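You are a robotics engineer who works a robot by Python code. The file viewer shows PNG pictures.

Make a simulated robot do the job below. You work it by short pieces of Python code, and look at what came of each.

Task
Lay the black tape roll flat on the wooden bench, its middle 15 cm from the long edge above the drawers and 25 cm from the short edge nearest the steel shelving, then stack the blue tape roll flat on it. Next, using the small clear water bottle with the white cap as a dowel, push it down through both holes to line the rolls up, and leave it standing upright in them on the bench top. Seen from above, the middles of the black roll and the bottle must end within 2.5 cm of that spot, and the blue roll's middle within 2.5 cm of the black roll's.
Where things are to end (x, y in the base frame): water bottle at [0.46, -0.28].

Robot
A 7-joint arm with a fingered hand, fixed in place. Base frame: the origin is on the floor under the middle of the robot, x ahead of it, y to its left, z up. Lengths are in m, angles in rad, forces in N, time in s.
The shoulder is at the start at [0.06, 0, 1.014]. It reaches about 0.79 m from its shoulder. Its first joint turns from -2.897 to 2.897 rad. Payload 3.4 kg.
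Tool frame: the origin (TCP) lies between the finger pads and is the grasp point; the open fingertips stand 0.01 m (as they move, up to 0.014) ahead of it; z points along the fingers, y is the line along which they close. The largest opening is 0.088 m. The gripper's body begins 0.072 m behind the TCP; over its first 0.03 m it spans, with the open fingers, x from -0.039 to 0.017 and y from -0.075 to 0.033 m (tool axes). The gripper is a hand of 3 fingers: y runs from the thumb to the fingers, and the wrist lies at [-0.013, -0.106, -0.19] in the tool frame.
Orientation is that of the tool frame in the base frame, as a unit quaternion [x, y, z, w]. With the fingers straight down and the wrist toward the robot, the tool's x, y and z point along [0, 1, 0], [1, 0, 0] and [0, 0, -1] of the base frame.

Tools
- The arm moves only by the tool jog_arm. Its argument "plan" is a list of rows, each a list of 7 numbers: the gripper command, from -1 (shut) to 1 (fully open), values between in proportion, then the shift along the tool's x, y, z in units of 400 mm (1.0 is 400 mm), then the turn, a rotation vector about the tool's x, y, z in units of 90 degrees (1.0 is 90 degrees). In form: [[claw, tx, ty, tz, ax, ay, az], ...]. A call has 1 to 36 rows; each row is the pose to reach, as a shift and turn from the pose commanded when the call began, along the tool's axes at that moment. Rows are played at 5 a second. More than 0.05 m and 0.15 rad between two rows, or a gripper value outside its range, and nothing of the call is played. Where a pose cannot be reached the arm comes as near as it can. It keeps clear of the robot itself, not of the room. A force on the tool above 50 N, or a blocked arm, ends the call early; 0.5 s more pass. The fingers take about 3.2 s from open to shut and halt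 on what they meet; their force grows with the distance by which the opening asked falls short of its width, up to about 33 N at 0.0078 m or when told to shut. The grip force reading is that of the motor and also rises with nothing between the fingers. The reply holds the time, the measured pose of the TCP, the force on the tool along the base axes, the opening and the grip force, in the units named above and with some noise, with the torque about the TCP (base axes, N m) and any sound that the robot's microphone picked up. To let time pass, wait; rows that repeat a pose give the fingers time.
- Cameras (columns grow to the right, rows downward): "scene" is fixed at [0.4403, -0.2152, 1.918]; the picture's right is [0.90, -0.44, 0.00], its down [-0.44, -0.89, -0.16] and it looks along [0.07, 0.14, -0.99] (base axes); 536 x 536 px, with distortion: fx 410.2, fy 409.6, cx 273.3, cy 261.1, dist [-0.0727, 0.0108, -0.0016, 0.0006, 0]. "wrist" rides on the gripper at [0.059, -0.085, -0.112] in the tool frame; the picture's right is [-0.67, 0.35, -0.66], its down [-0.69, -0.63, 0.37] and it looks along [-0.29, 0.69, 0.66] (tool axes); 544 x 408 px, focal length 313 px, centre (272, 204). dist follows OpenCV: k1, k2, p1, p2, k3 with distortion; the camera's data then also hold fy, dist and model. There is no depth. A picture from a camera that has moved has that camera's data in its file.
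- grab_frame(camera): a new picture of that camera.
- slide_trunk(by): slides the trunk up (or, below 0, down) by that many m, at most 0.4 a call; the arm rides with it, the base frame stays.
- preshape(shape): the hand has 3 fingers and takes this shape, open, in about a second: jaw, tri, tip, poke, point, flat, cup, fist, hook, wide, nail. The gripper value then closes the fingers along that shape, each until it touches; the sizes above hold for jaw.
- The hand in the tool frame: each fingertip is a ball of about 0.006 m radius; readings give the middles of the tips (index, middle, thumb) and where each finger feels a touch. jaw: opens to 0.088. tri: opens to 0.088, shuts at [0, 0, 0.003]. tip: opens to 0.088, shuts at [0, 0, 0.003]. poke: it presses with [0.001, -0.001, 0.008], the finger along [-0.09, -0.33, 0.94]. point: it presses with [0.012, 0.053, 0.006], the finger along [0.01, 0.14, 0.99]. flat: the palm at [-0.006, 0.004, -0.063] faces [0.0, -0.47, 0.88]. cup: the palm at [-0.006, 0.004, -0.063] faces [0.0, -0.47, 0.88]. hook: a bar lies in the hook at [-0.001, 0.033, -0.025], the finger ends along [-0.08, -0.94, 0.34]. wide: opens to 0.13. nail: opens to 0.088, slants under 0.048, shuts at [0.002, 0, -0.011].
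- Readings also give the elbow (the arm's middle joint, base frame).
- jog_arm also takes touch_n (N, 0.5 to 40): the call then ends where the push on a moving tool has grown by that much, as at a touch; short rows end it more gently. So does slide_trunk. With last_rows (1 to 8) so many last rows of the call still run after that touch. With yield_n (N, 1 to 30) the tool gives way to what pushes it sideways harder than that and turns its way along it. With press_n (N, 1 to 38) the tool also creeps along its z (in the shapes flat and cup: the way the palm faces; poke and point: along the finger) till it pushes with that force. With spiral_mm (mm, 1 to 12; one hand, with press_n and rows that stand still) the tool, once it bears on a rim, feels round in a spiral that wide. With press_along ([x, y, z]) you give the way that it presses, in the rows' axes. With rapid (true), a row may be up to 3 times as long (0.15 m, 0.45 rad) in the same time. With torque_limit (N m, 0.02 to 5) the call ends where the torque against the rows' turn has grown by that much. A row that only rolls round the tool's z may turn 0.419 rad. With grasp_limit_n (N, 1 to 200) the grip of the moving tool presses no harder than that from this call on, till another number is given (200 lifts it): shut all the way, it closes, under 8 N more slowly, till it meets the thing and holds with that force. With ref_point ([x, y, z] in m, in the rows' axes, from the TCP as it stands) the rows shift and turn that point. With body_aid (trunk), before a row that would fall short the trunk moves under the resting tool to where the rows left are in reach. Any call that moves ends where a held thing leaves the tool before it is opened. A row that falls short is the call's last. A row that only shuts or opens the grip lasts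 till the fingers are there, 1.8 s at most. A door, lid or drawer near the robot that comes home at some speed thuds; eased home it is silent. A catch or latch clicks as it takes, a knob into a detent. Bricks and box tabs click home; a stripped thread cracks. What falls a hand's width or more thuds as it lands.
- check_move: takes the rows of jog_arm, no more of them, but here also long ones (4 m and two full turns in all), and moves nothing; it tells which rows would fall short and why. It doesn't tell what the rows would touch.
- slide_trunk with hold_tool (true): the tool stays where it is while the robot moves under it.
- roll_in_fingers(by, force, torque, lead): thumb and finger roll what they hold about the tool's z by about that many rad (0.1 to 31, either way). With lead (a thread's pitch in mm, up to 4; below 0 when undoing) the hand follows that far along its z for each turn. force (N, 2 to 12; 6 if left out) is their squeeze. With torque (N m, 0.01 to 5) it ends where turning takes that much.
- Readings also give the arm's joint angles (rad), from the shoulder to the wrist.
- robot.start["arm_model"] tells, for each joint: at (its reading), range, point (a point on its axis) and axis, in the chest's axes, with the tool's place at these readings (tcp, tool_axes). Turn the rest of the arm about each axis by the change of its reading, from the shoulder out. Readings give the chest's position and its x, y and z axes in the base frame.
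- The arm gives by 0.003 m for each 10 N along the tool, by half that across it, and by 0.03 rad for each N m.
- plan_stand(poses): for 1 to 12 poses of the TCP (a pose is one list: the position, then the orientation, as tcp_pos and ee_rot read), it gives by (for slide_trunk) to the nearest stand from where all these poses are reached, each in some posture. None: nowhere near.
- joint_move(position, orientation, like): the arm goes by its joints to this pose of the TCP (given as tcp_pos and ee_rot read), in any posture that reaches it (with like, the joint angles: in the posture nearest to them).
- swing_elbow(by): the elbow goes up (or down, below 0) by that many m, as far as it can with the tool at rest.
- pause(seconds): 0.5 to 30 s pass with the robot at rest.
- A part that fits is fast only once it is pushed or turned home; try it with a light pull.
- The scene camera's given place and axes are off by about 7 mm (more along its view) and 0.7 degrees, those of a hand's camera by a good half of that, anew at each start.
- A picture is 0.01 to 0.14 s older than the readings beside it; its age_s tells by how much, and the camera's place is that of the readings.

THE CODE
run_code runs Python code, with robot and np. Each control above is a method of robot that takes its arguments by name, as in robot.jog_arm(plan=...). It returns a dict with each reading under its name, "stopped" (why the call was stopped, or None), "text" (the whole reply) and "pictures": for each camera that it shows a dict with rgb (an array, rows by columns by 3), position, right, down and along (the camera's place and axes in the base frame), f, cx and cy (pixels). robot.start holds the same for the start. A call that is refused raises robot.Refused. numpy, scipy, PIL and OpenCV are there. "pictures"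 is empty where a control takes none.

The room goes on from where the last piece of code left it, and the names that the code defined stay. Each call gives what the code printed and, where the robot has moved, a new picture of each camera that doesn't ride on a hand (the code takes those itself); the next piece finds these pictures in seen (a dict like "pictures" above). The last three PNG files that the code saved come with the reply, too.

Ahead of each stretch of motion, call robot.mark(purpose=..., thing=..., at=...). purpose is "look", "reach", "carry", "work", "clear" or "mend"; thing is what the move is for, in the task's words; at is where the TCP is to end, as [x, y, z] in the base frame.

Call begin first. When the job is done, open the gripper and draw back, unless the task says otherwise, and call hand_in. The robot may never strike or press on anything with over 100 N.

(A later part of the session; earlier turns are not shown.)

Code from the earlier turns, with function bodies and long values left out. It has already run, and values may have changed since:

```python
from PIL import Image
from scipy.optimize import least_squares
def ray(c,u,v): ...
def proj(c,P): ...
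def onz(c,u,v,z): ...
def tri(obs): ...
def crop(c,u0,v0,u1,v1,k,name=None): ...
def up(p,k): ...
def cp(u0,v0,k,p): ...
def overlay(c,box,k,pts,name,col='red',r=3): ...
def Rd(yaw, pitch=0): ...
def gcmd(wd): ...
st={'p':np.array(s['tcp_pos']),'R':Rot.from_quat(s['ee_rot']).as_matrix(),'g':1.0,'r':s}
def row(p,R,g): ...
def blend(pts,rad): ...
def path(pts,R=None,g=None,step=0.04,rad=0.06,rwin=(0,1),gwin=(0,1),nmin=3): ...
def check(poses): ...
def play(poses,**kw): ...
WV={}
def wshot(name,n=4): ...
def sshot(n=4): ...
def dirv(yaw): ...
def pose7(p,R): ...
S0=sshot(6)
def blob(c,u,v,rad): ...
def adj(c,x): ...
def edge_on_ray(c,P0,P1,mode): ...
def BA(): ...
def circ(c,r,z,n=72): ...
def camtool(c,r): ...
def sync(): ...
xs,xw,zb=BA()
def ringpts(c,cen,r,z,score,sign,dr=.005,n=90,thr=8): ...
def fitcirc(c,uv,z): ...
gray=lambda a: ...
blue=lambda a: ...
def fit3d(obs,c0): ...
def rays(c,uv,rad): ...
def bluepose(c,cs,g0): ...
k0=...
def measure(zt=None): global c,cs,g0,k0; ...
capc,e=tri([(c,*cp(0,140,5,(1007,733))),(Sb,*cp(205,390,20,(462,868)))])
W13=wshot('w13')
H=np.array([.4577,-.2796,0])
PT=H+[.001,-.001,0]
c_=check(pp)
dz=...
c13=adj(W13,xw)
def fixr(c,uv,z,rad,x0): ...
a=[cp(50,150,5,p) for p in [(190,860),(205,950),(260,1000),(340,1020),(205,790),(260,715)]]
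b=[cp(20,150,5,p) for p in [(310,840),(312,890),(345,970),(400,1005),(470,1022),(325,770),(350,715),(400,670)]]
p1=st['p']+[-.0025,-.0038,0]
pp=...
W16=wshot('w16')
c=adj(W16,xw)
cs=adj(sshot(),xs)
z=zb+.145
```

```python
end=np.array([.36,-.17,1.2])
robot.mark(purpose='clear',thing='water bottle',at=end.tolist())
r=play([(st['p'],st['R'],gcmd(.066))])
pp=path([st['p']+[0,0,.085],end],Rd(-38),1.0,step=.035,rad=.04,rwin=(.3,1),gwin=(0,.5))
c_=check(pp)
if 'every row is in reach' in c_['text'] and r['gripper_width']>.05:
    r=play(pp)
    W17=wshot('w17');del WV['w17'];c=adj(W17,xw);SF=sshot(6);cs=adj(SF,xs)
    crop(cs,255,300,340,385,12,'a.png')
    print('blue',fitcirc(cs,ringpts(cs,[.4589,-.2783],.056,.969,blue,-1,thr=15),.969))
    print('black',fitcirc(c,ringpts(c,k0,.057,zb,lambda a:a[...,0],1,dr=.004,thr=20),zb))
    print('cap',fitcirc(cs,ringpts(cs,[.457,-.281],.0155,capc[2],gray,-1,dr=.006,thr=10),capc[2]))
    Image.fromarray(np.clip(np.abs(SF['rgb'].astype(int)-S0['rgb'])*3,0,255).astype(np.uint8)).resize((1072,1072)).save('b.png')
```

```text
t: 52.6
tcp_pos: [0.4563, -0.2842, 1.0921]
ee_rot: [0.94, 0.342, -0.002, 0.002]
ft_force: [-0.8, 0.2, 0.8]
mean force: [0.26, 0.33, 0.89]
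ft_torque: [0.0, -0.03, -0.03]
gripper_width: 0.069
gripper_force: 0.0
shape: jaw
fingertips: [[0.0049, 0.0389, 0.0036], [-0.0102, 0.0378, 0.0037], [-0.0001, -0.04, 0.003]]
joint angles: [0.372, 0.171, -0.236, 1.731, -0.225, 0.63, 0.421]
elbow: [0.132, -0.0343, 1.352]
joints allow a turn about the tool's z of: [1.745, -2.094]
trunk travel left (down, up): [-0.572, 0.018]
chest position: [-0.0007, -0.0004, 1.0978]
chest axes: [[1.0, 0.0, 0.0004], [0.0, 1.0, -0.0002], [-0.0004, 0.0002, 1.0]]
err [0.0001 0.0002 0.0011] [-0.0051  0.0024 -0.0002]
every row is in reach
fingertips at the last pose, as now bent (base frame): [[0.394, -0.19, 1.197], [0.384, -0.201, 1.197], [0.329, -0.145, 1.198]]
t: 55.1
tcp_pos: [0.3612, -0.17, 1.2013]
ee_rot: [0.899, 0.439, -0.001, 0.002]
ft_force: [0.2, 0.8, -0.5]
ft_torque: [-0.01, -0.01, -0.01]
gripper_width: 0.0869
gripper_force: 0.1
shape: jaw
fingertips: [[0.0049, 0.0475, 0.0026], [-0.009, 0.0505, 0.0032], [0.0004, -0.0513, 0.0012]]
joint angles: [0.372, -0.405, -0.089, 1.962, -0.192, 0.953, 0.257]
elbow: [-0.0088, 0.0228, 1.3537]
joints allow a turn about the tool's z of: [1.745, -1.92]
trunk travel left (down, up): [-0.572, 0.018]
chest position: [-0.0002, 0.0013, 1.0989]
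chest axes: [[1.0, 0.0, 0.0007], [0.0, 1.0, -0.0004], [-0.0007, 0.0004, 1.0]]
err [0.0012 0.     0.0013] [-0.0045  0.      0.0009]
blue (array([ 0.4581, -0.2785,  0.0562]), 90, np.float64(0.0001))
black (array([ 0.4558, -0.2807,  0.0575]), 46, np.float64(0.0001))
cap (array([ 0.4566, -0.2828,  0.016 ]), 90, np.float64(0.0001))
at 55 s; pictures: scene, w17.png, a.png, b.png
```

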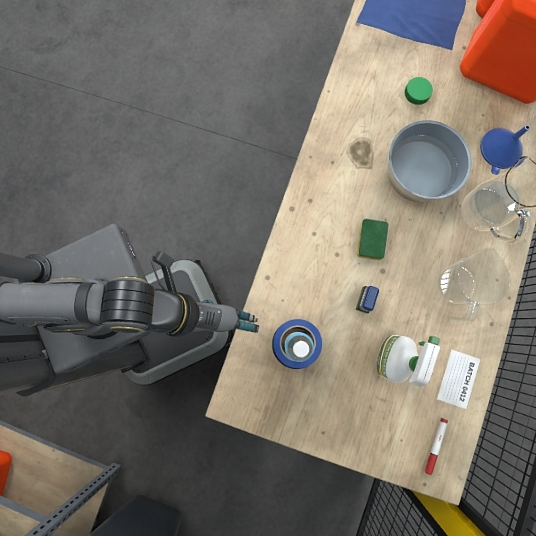

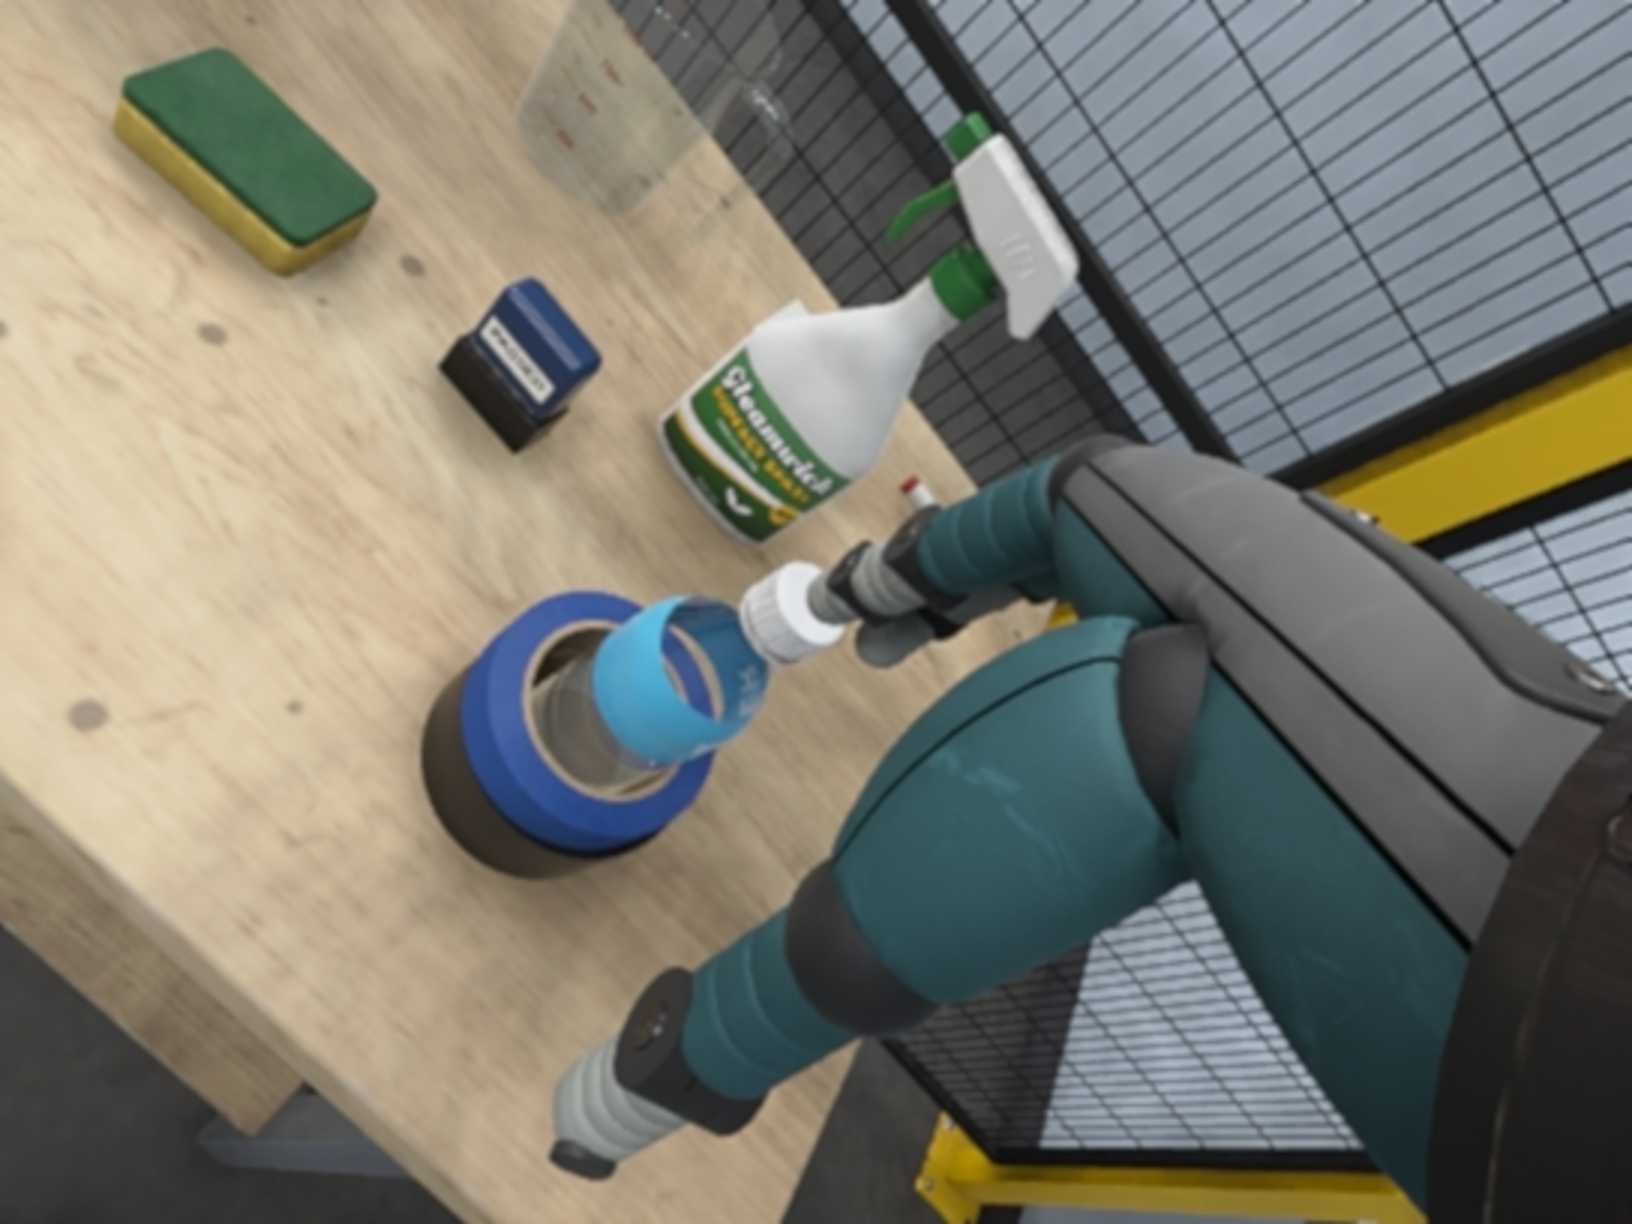

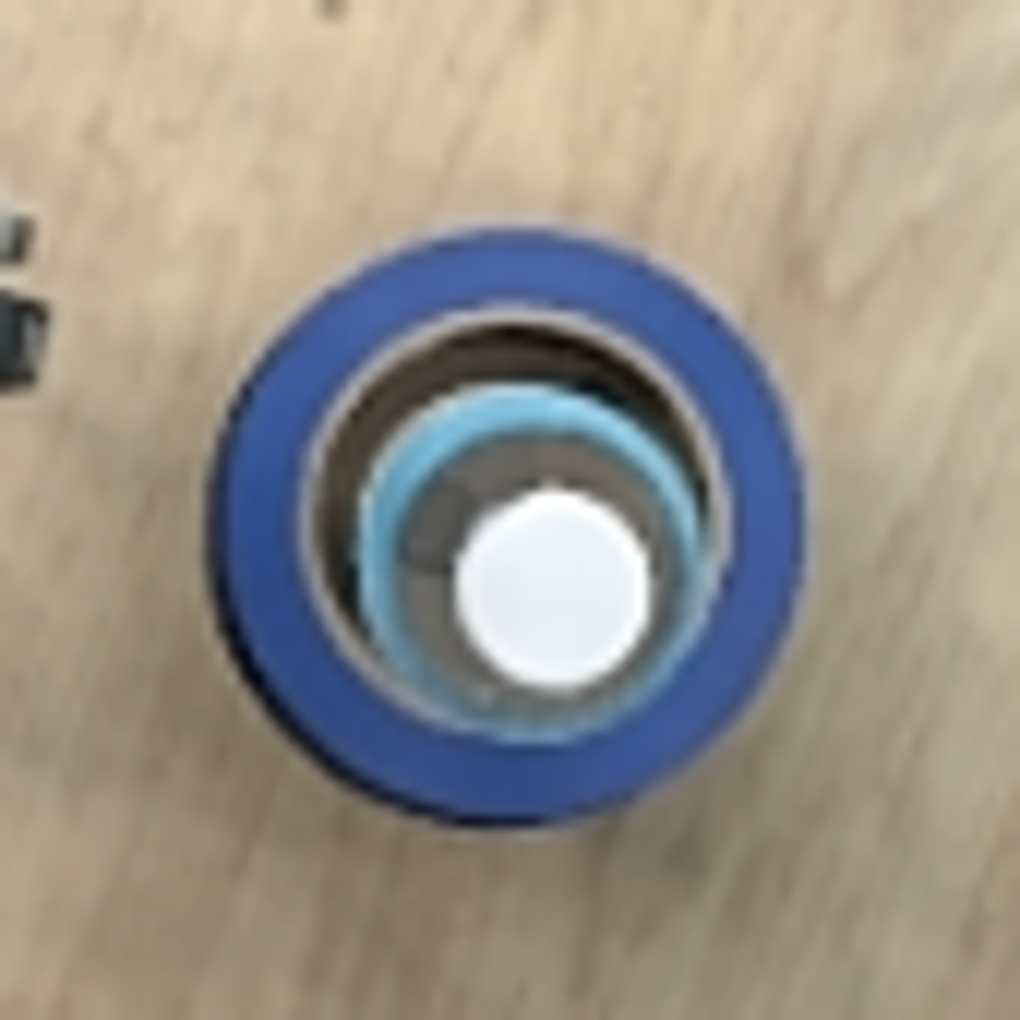

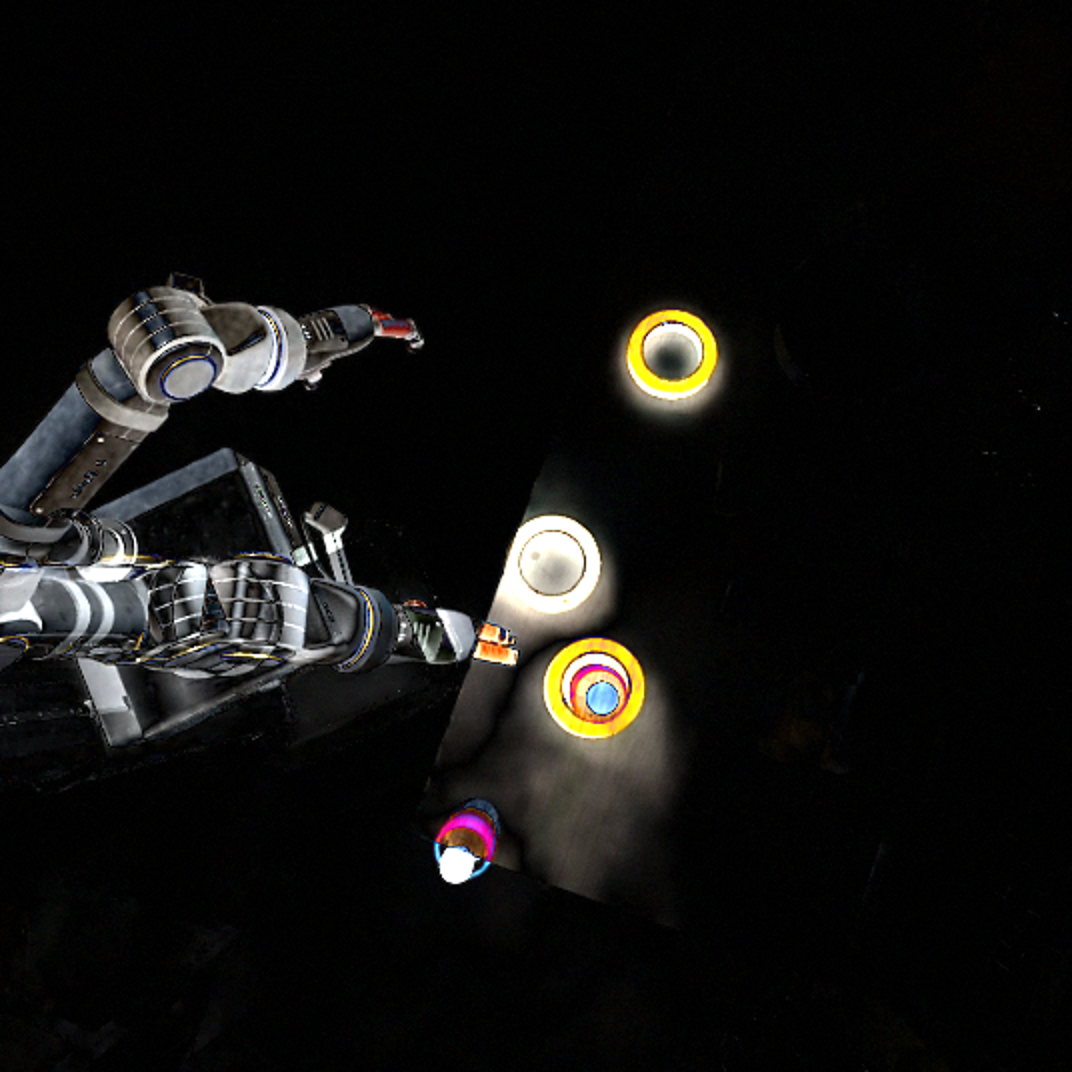

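Request:
hand_in()

```text
Handed in.
```

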